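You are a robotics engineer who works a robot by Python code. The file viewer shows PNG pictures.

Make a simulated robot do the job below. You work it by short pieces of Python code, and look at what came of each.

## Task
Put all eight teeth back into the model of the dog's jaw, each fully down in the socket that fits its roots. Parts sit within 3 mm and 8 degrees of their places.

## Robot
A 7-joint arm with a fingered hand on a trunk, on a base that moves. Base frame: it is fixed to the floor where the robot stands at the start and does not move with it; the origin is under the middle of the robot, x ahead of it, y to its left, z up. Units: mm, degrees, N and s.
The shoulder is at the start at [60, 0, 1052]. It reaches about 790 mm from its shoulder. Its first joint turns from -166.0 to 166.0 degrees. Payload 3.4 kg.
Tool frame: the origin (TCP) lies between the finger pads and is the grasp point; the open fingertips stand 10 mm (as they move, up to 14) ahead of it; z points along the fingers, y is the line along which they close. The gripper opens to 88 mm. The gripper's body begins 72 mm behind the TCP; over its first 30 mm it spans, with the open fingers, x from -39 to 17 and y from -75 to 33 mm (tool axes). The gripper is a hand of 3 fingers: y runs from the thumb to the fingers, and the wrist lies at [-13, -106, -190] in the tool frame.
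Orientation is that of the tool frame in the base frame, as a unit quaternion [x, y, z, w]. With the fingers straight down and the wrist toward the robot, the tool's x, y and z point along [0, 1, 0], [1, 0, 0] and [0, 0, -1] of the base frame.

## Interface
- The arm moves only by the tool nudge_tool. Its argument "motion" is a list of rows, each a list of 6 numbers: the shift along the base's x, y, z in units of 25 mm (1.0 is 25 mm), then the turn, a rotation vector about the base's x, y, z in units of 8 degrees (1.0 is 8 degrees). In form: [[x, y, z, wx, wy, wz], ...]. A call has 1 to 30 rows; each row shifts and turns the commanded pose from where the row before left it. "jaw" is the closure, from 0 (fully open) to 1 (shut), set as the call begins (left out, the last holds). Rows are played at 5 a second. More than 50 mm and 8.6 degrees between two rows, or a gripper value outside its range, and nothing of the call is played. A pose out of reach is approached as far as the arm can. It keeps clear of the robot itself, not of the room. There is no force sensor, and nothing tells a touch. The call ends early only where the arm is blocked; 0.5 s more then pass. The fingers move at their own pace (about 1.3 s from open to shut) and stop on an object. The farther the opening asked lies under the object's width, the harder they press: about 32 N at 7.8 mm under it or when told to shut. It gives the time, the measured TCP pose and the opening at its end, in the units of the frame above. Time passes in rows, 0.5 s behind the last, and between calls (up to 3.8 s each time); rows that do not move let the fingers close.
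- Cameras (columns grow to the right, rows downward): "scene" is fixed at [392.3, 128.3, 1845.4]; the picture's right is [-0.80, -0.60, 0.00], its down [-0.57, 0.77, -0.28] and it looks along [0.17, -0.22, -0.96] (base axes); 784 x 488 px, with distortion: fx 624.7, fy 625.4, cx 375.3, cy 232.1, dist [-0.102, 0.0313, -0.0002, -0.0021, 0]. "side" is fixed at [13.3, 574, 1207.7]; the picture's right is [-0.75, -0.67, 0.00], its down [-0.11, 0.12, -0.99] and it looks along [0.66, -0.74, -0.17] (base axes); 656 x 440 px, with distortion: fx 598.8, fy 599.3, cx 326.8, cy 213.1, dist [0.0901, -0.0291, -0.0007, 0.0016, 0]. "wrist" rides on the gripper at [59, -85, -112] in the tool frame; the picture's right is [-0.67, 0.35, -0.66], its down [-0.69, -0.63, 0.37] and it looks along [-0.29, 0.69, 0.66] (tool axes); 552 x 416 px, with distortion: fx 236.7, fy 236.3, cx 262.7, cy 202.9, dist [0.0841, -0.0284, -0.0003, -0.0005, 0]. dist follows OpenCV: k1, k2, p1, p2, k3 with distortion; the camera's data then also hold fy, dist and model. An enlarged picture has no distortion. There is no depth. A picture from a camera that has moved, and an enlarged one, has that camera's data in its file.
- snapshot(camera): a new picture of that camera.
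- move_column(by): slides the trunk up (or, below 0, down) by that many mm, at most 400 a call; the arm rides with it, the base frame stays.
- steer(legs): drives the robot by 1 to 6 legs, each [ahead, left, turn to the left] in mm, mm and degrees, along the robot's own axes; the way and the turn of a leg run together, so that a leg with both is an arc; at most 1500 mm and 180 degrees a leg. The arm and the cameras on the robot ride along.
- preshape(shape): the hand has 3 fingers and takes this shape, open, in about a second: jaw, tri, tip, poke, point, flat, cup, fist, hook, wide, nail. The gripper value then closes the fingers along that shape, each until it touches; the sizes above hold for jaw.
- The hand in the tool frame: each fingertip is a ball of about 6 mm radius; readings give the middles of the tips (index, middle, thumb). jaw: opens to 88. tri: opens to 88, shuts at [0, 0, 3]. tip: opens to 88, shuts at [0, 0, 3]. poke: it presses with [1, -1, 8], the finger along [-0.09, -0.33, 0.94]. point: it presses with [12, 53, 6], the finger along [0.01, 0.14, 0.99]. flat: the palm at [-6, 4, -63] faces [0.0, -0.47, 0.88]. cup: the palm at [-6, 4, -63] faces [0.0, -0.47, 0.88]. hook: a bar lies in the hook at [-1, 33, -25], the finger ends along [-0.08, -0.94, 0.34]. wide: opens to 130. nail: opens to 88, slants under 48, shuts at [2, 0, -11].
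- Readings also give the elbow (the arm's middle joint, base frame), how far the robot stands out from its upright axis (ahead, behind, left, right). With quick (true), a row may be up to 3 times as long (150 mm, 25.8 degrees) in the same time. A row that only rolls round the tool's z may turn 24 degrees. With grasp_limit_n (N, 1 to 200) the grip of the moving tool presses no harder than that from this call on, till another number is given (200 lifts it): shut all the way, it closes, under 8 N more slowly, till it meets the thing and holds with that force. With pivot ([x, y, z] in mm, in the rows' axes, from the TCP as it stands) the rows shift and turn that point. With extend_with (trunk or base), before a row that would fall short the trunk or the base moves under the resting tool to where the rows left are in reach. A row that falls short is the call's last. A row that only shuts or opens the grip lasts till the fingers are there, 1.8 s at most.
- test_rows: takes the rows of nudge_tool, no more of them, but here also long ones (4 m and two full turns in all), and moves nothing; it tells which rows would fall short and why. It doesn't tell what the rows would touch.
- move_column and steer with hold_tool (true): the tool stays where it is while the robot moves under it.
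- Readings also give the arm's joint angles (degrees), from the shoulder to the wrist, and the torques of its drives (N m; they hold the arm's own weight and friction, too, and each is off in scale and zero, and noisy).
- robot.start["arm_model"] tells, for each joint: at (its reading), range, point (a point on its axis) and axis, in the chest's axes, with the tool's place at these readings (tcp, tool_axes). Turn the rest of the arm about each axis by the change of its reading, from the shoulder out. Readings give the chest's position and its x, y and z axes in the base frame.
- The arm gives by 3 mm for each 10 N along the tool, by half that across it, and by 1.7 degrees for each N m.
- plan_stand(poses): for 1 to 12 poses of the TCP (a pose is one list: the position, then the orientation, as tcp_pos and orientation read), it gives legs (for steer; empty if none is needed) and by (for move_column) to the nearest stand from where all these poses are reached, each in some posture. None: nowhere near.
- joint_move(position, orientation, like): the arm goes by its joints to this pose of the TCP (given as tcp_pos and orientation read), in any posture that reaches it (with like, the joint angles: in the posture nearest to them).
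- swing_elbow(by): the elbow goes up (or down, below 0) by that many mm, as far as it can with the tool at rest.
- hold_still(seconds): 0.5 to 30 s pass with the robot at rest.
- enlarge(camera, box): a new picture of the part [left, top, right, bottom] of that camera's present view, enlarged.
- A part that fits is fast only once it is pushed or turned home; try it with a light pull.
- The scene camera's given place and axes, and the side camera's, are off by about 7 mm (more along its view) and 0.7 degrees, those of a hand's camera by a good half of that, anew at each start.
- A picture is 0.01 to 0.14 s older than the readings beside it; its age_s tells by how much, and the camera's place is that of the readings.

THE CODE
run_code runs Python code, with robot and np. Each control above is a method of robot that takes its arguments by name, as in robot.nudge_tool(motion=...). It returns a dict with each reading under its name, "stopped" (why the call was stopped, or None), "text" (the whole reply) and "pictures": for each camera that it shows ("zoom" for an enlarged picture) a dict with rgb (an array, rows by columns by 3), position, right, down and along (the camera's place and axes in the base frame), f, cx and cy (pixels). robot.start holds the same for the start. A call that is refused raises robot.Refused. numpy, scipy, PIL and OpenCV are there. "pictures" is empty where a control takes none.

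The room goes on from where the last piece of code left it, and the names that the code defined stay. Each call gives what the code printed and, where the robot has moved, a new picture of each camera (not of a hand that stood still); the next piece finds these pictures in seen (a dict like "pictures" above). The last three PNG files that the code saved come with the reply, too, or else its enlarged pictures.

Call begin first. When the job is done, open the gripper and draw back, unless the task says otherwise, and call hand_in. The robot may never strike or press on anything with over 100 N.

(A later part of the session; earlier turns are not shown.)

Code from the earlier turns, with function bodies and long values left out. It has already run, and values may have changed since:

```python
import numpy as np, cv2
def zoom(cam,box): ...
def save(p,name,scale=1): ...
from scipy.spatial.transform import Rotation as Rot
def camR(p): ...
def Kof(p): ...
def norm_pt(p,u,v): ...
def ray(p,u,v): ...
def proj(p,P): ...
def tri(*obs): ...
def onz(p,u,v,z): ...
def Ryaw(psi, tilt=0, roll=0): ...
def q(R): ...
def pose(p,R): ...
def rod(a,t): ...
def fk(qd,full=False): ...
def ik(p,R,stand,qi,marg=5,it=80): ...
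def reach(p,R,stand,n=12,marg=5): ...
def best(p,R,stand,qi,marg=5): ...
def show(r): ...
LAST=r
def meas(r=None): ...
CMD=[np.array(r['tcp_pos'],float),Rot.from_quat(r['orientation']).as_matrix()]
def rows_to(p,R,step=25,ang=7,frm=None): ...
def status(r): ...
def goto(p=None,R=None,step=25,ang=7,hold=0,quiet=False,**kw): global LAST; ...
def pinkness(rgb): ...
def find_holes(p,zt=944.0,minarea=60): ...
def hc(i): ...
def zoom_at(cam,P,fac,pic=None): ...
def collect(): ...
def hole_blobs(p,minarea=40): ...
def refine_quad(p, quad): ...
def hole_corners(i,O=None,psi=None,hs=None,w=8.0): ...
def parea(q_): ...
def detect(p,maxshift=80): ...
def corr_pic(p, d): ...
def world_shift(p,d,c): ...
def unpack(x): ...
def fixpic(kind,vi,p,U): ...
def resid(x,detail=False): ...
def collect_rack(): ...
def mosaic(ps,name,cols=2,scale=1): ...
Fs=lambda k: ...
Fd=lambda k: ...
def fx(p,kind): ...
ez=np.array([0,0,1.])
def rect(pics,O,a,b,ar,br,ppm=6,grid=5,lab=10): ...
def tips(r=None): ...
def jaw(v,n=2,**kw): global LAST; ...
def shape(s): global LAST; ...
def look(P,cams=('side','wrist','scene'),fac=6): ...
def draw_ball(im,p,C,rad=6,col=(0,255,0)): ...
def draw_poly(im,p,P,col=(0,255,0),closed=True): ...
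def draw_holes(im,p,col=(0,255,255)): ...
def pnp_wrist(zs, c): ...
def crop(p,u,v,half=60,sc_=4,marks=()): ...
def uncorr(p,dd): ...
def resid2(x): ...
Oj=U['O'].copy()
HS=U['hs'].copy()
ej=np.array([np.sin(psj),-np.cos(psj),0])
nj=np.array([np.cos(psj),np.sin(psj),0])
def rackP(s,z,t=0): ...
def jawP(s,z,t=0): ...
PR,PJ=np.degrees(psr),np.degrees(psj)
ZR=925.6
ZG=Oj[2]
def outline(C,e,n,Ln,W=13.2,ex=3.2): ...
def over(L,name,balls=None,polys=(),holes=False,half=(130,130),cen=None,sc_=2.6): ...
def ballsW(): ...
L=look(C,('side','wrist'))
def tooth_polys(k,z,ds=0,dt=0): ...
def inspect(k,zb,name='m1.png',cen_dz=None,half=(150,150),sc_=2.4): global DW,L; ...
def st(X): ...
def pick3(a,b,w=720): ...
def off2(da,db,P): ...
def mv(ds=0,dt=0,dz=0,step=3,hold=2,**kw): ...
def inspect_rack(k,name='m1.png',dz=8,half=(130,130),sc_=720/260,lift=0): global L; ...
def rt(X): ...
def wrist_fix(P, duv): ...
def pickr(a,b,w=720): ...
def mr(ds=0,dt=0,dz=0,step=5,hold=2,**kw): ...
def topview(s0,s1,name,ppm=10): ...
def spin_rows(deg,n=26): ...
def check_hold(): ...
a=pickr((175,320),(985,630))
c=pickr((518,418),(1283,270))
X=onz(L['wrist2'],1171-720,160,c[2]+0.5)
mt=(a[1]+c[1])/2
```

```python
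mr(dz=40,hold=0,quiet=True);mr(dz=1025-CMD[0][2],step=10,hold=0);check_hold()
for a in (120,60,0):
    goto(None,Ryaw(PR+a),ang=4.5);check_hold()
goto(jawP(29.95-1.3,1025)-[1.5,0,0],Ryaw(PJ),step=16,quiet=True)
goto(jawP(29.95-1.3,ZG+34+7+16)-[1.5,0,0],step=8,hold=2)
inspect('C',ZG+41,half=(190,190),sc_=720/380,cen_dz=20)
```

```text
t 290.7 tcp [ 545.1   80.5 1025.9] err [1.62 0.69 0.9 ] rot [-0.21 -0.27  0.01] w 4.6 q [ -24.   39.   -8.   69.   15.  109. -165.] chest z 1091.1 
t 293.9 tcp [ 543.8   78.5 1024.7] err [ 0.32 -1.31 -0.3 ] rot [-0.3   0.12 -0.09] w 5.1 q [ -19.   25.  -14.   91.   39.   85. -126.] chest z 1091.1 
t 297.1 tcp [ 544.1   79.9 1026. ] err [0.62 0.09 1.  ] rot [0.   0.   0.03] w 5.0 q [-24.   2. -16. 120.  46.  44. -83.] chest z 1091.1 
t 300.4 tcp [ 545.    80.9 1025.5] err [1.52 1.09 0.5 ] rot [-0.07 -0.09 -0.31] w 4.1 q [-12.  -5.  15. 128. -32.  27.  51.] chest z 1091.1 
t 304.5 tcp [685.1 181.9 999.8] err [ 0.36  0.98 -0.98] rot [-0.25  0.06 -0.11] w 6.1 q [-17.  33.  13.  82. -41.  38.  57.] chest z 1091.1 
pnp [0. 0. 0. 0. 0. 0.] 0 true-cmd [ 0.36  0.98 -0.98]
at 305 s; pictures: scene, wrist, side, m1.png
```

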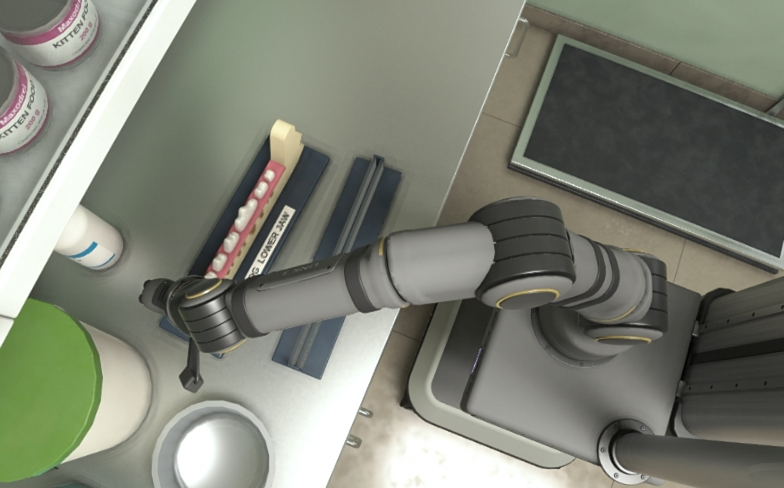

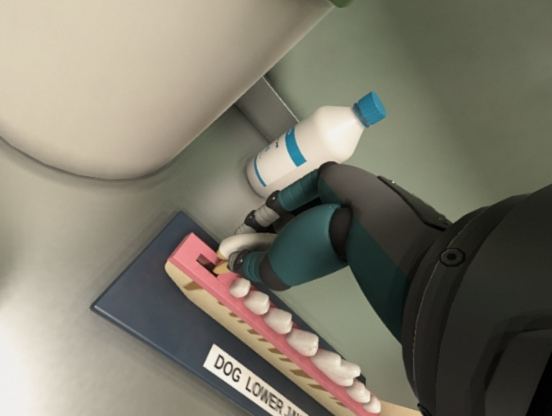

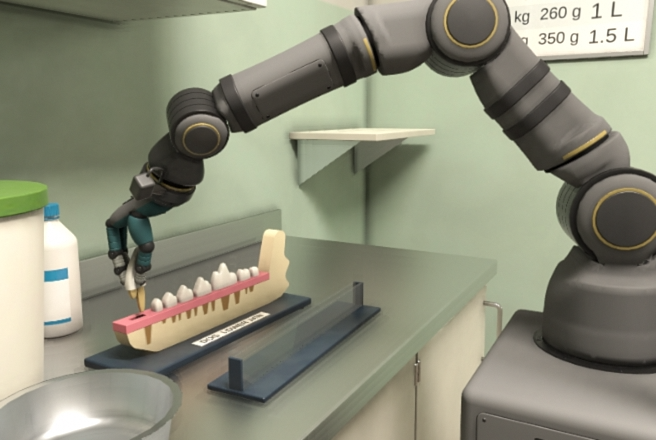

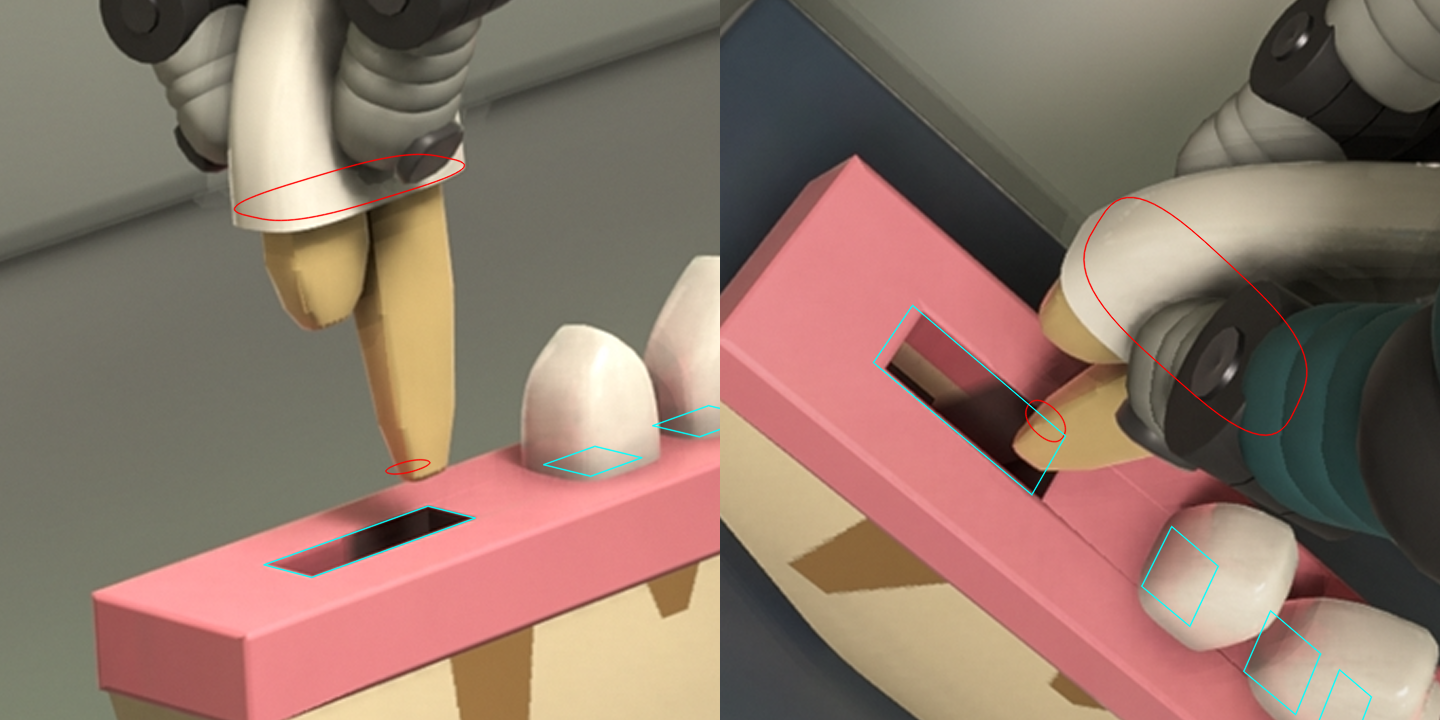

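```python
wrist_fix(jawP(30,ZG),np.array([9,6]))
print(HS[0],tips())
a=pick3((425,476),(1031,452));b=pick3((318,324),(1062,334))
d2=off2((-2,11),(-24-9,28-6),jawP(19,ZG+41))
L2=look(jawP(30,ZG+50),('side',),fac=5);im=L2['side']['rgb'].copy()
for dz in (7,41,92): draw_poly(im,L2['side'],np.array([jawP(16.5,ZG+dz),jawP(43.5,ZG+dz)]),(255,0,0),False)
draw_poly(im,L2['side'],np.array([jawP(35.7,ZG),jawP(35.7,ZG+95)]),(255,0,0),False);save(im,'m2.png',1.6)
```

```text
wrist shift s,t -1.249712660319172 -0.027036096045847398
[18.4 41.5] [[  5.5   7.8   4.1]
 [ -8.6   8.7   2.9]
 [  1.2 -11.3   2.6]]
s,t,z [ 34.94  -3.76 950.55] res 0.02
s,t,z [ 22.76  -2.79 971.34] res 0.44
offset s,t,z [-2.11 -3.36 -0.21] res 0.77
at 305 s; pictures: m2.png
```

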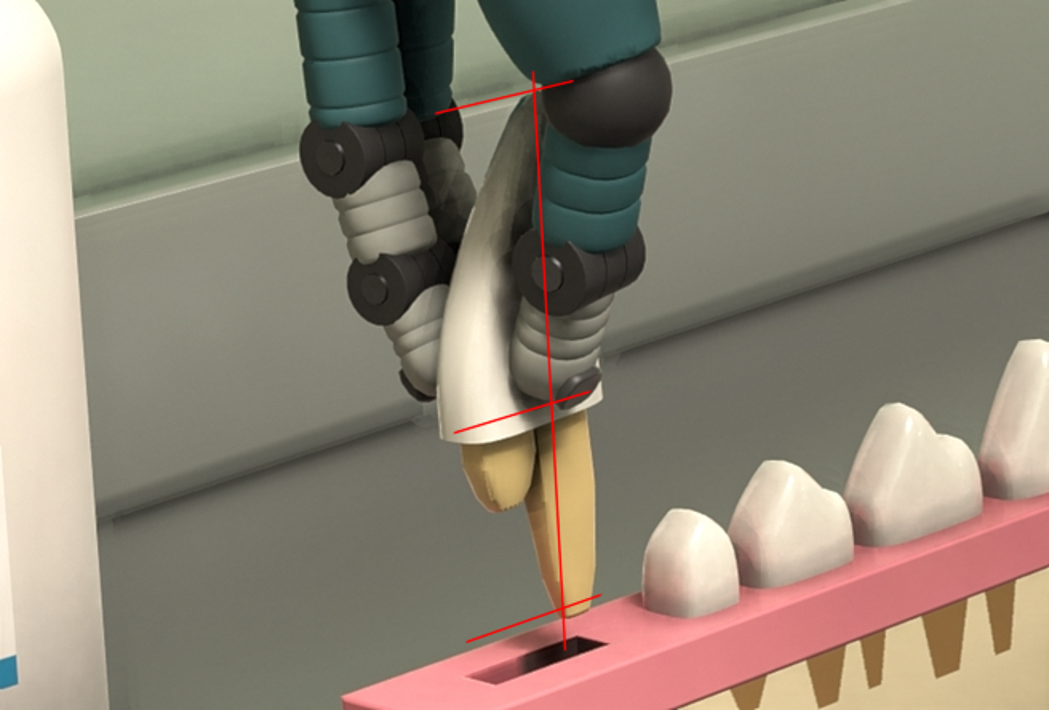

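```python
Rn=Rot.from_rotvec(ej*np.radians(2.1)+nj*np.radians(2.1)).as_matrix()@CMD[1]
goto(CMD[0]+ej*2.6+nj*1.9+ez*-3,Rn,ang=1.5,step=2,hold=3)
inspect('C',ZG+37.7,half=(170,170),sc_=720/340,cen_dz=18)
```

```text
t 305.8 tcp [688.5 179.3 998.4] err [1.43 0.61 0.62] rot [ 0.32 -0.01 -0.02] w 6.1 q [-17.  32.  11.  86. -43.  33.  60.] chest z 1091.1 
pnp [0. 0. 0. 0. 0. 0.] 0 true-cmd [1.43 0.61 0.62]
at 306 s; pictures: scene, wrist, side, m1.png
```

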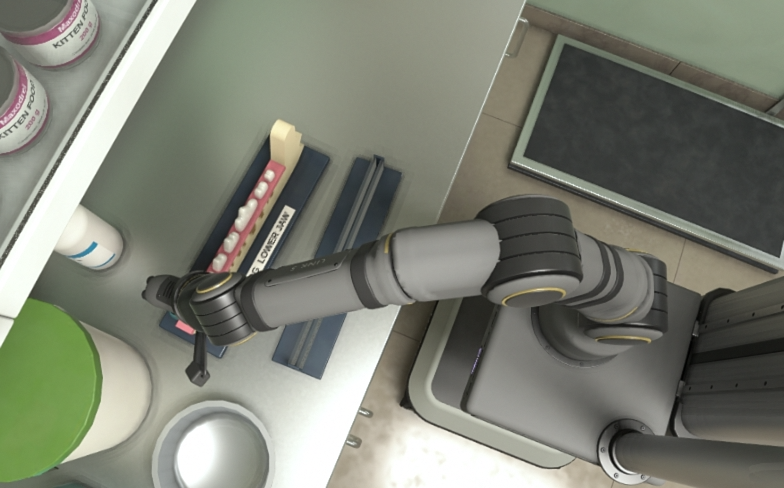

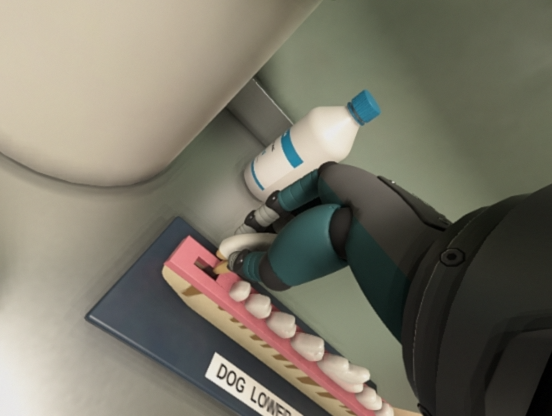

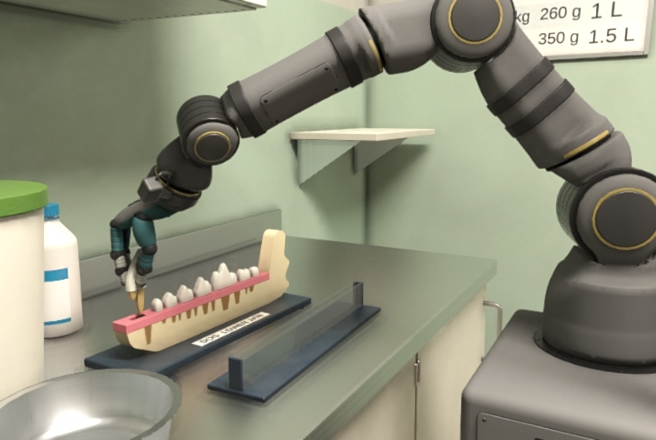

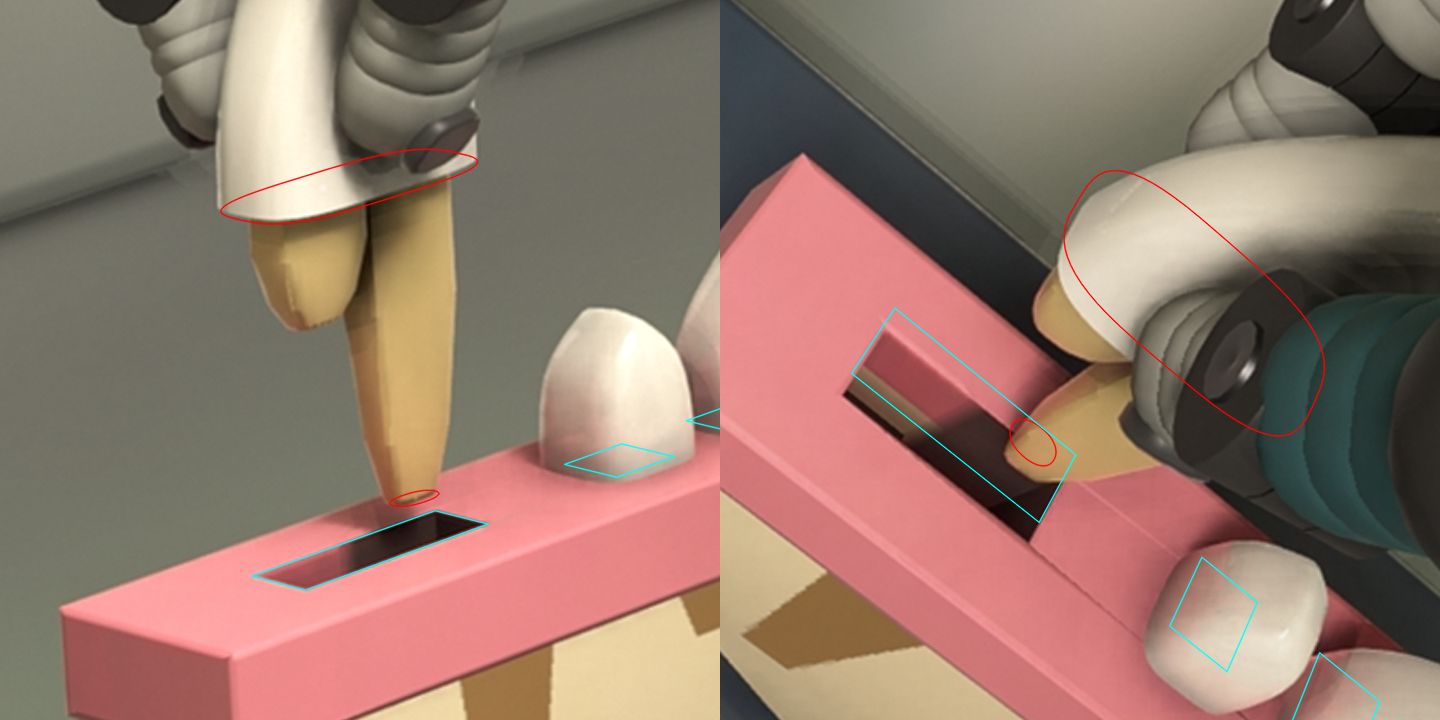

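```python
mv(dz=-22,step=2.5)
inspect('C',ZG+15.8,half=(170,170),sc_=720/340,cen_dz=4)
```

```text
t 308.2 tcp [688.2 179.1 974.4] err [ 1.13  0.41 -1.38] rot [ 0.32 -0.01 -0.02] w 4.1 q [-18.  34.   9.  88. -45.  30.  63.] chest z 1091.1 
pnp [0. 0. 0. 0. 0. 0.] 0 true-cmd [ 1.13  0.41 -1.38]
at 308 s; pictures: scene, wrist, side, m1.png
```

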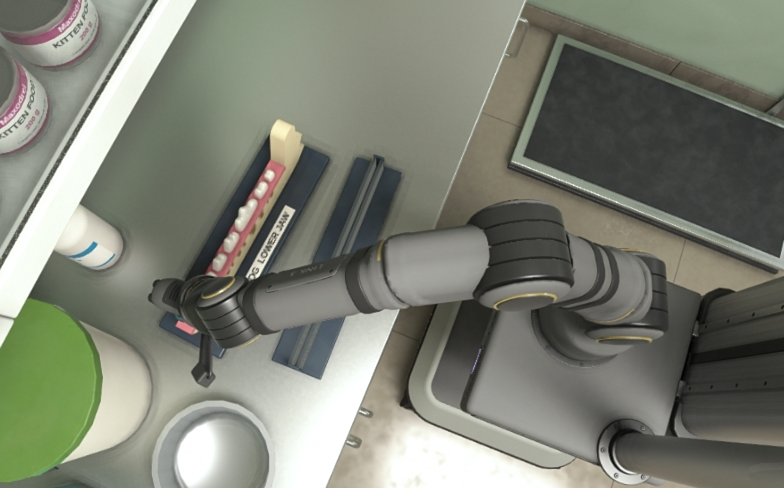

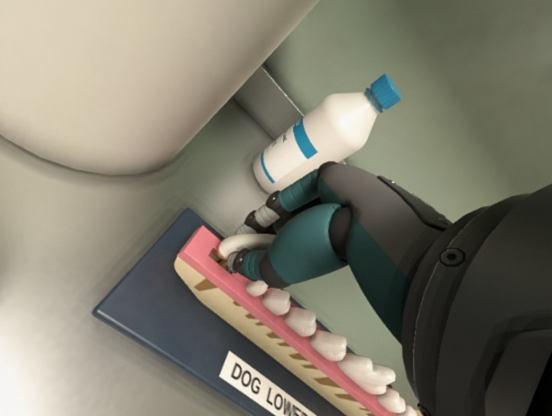

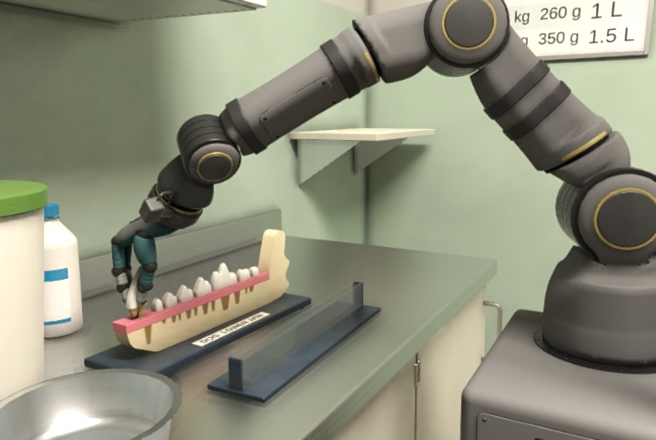

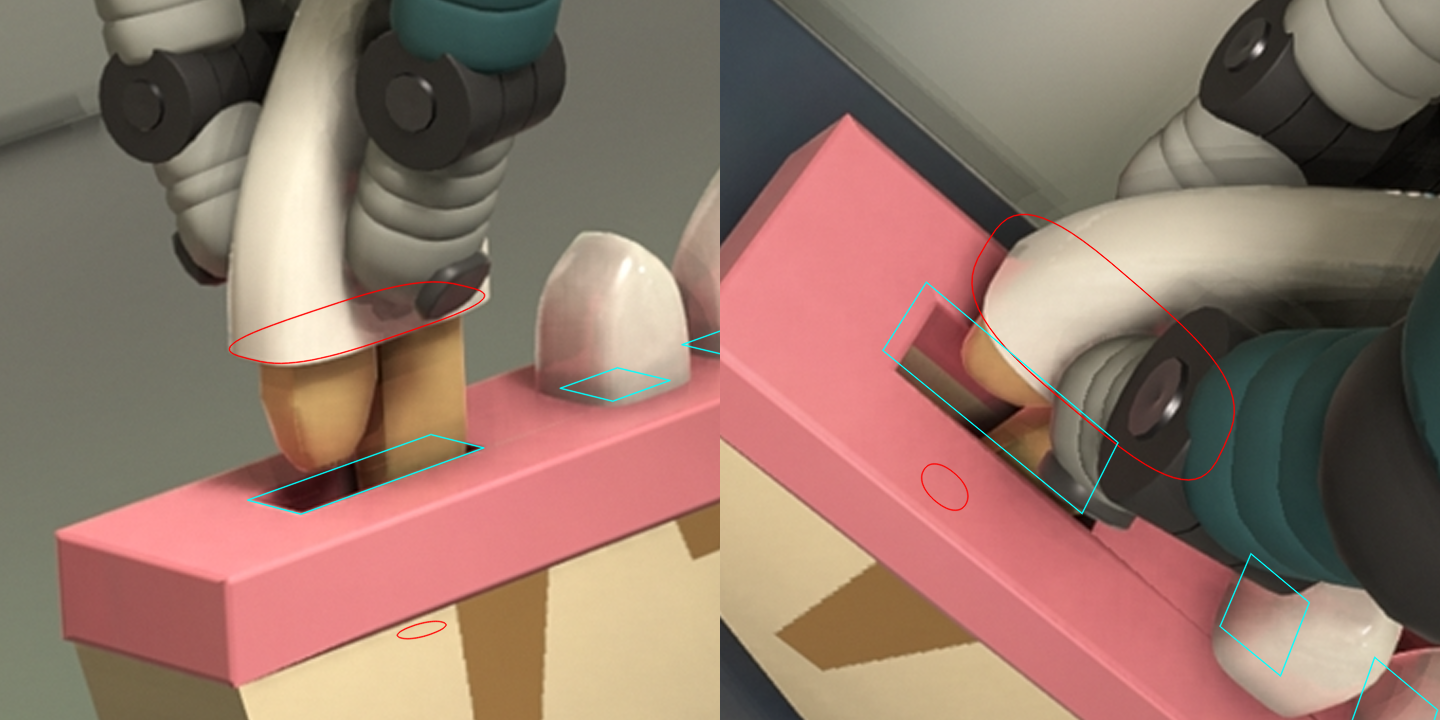

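```python
mv(-0.2,0.1,-16.6,step=2)
inspect('C',ZG,half=(170,170),sc_=720/340,cen_dz=-6)
```

```text
t 310.5 tcp [688.4 179.5 959. ] err [ 1.27  0.6  -0.18] rot [ 0.32 -0.01 -0.02] w 4.2 q [-20.  35.   7.  88. -46.  28.  65.] chest z 1091.2 
pnp [0. 0. 0. 0. 0. 0.] 0 true-cmd [ 1.27  0.6  -0.18]
at 311 s; pictures: scene, wrist, side, m1.png
```

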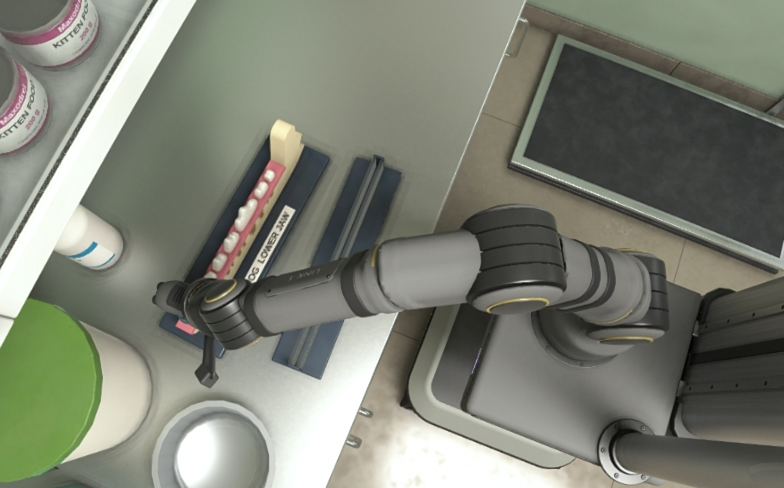

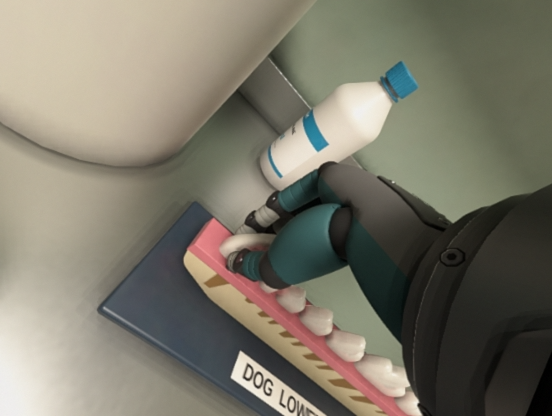

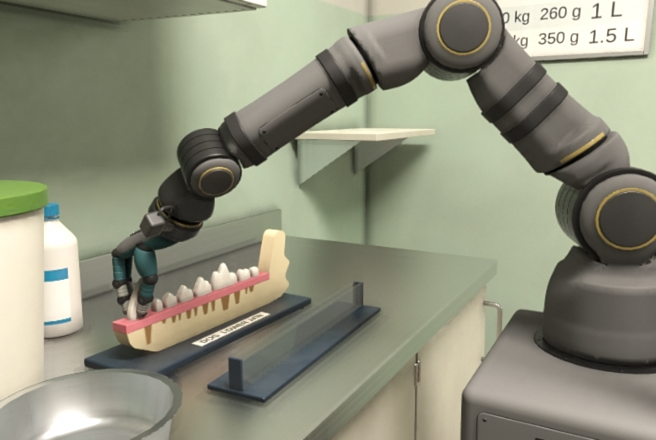

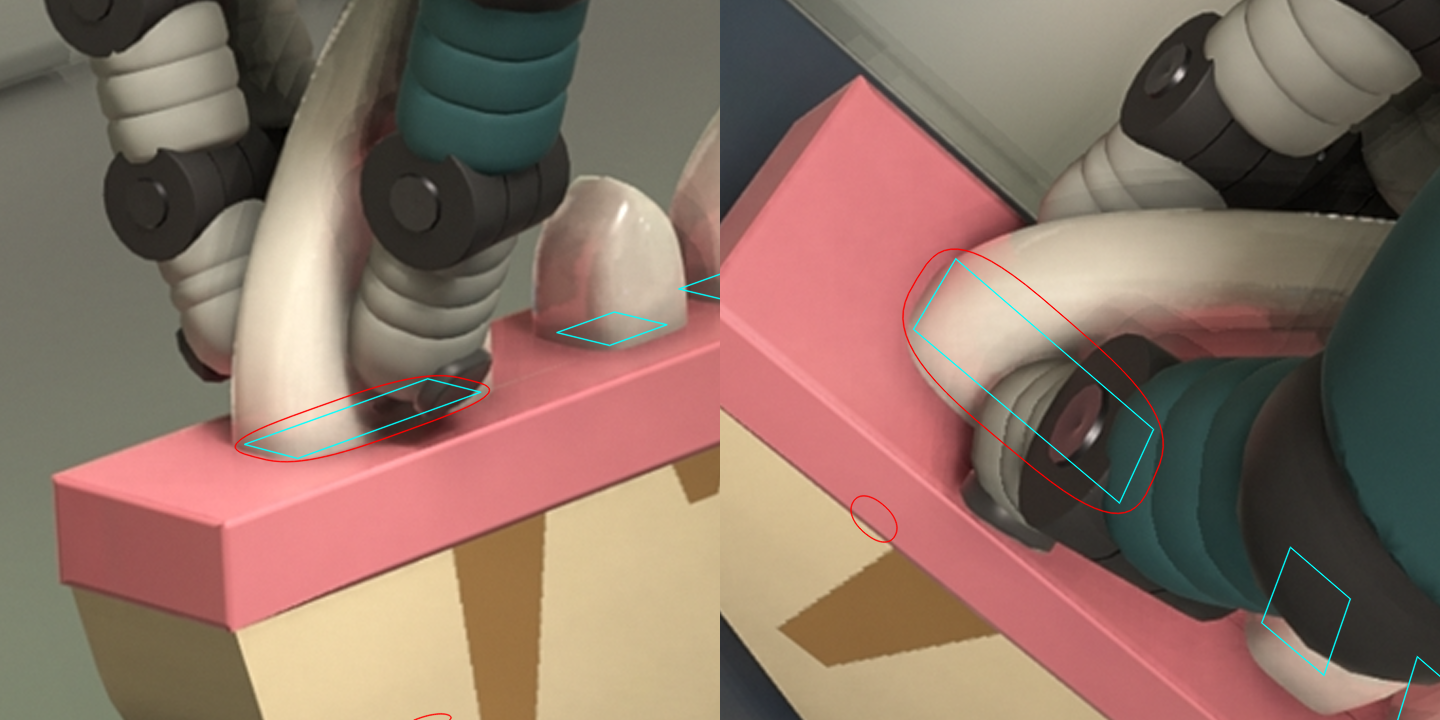

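```python
mv(dz=-0.5,hold=1,quiet=True)
jaw(0.63,n=3)
mv(dz=75,step=9,hold=1)
goto([560,-120,1100],Ryaw(14),step=25,hold=2)
pic=fx(robot.snapshot(camera='side')['pictures']['side'],'side')
zs=[fx(zoom_at('side',jawP(s,ZG+12),6,pic),'side') for s in (40,110,180,250)]
O_=Oj*[1,1,0]-nj*6.6
mosaic([rect(zs,O_,ej,ez,(0,145),(935,1000),8),rect(zs,O_,ej,ez,(135,280),(935,1000),8)],'m1.png',1)
mosaic([topview(0,145,'',8),topview(140,285,'',8)],'m2.png',1)
save(zoom('side',[100,215,310,365]),'m3.png',1.6)
```

```text
jaw 0.63 w 31.1 [[5.4, 22.5, 4.2], [-9.7, 21.5, 3.7], [0.1, -22.9, 2.6]] 
t 315.0 tcp [ 688.3  178.7 1033.9] err [ 1.17 -0.2   0.22] rot [ 0.32 -0.01 -0.02] w 31.1 q [-16.  29.  13.  83. -38.  38.  54.] chest z 1091.1 
t 319.1 tcp [ 559.6 -120.3 1100. ] err [-0.4 -0.3  0. ] rot [ 0.09 -0.07 -0.35] w 31.1 q [  2. -25. -11. 130.   6.  38. -16.] chest z 1091.1
at 319 s; pictures: scene, wrist, side, m1.png, m2.png, m3.png
```

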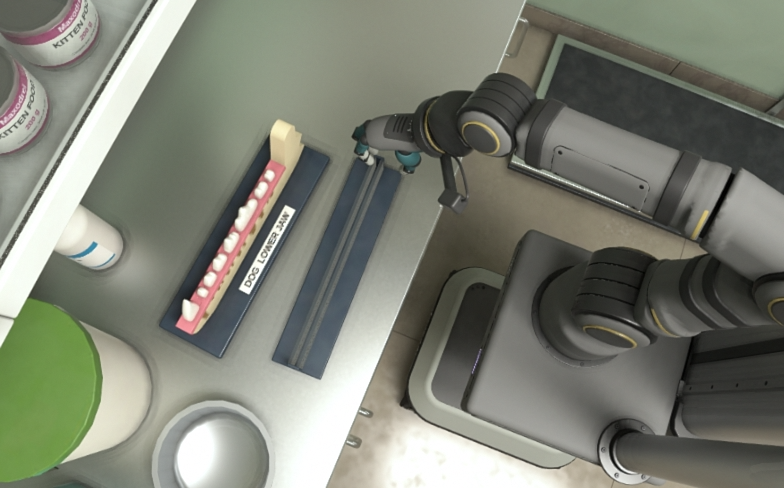

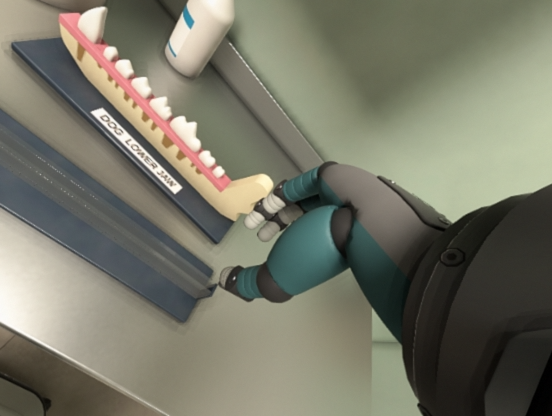

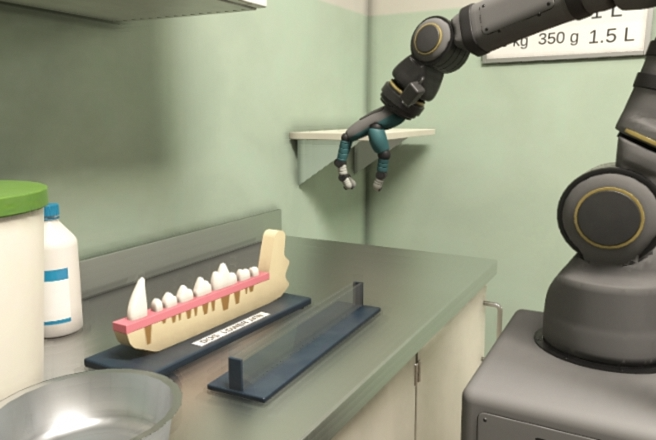

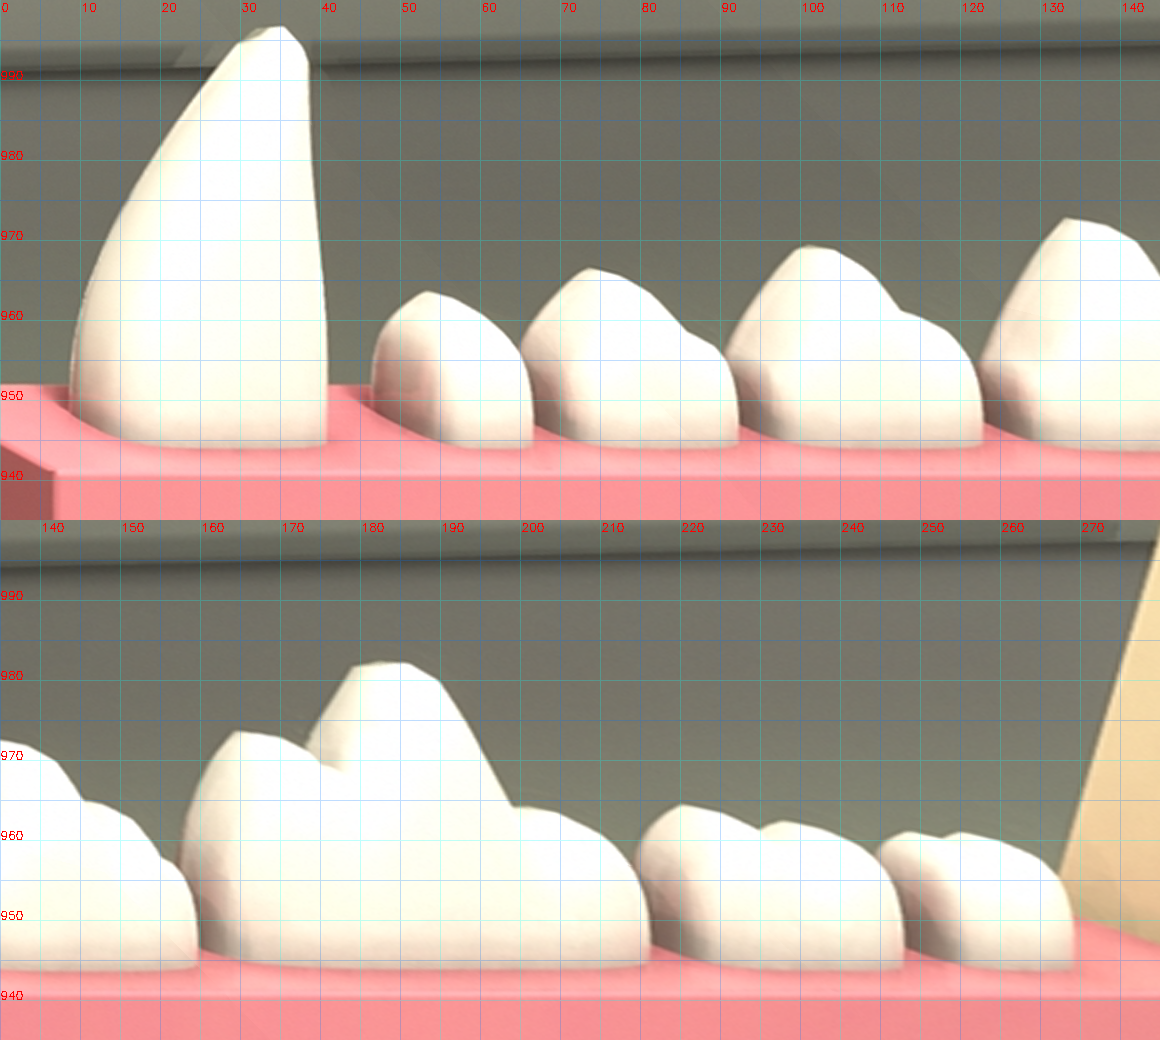

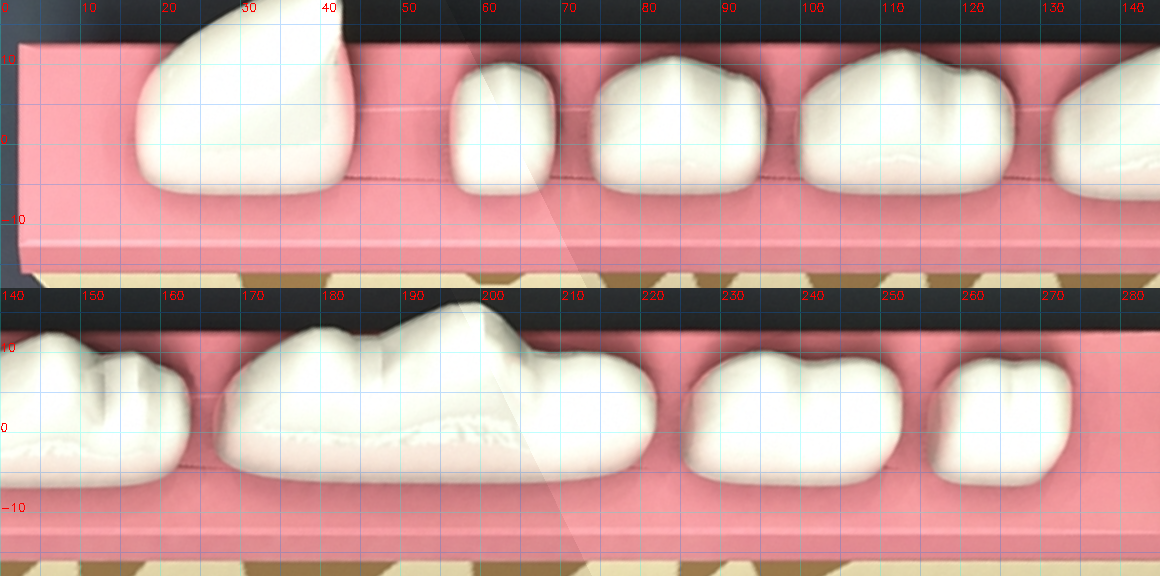

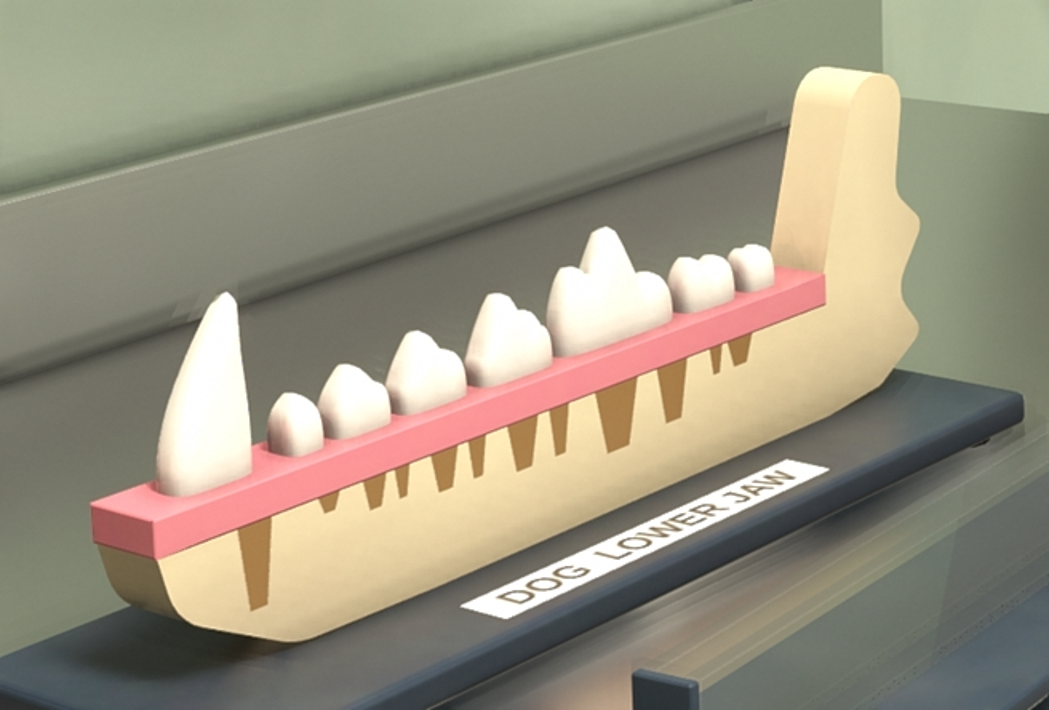

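```python
jaw(0.0,n=4,grasp_limit_n=200)
goto([520,-230,1150],step=20,hold=2)
LAST=robot.hold_still(seconds=2)
save(zoom('scene',[150,110,420,390]),'m1.png',1.3)
```

```text
jaw 0.0 w 81.3 [[4.8, 48.4, 2.2], [-9.8, 49.3, 4.3], [-0.4, -50.1, 0.8]] 
t 326.8 tcp [ 520.1 -231.8 1148.8] err [ 0.1 -1.8 -1.2] rot [ 0.16  0.02 -0.35] w 81.3 q [  4. -32. -29. 123.   5.  54. -34.] chest z 1091.1
at 329 s; pictures: scene, wrist, side, m1.png
```

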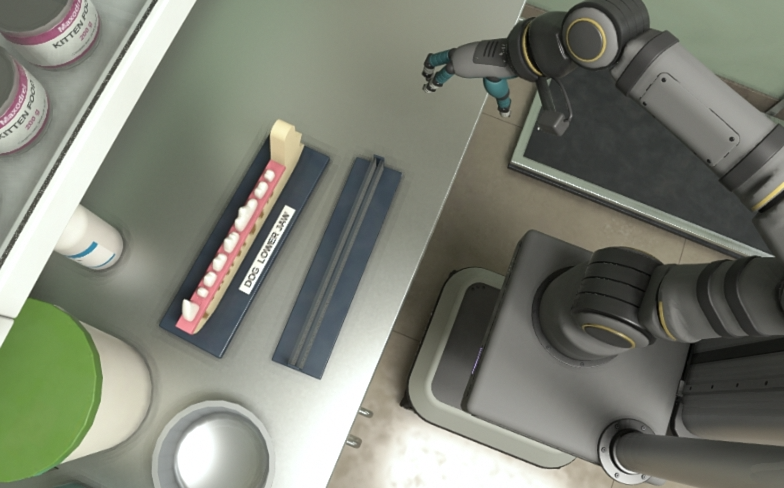

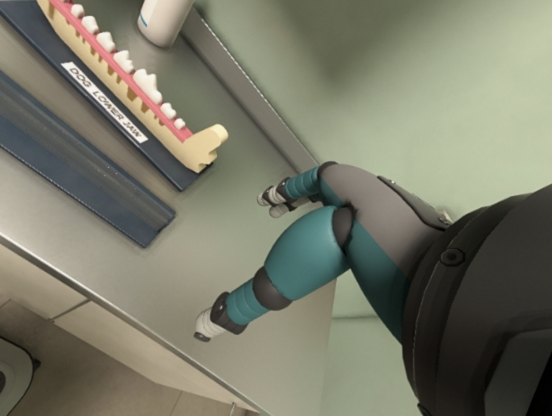

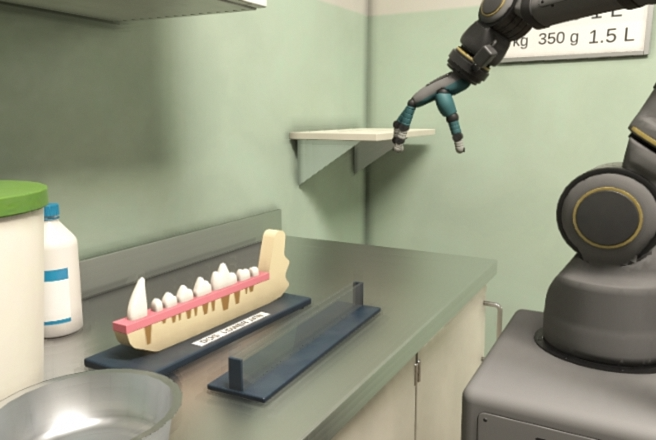

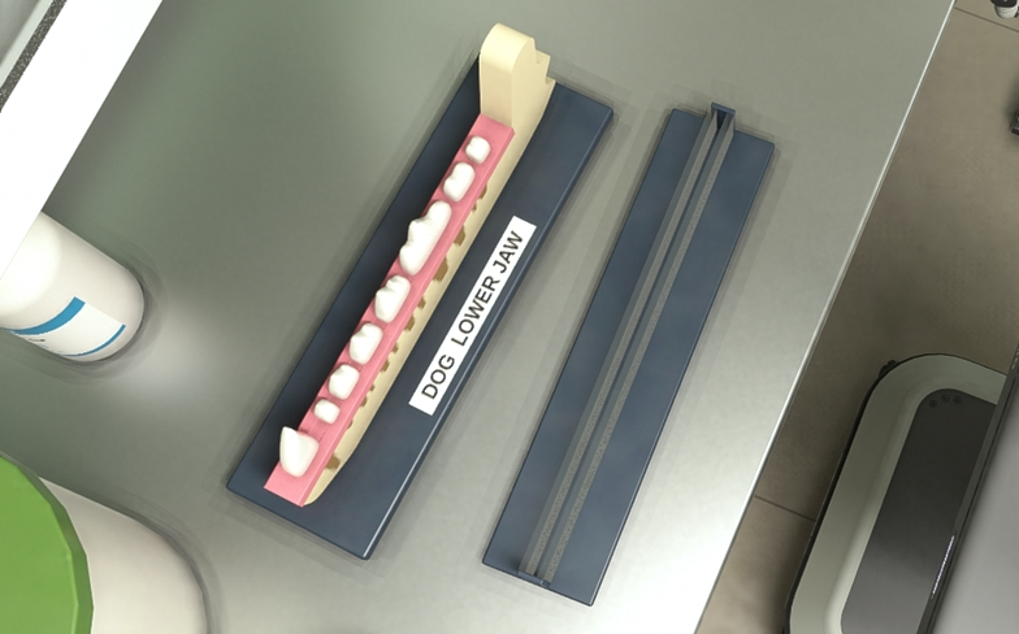

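Request:
hand_in()

```text
Handed in.
```

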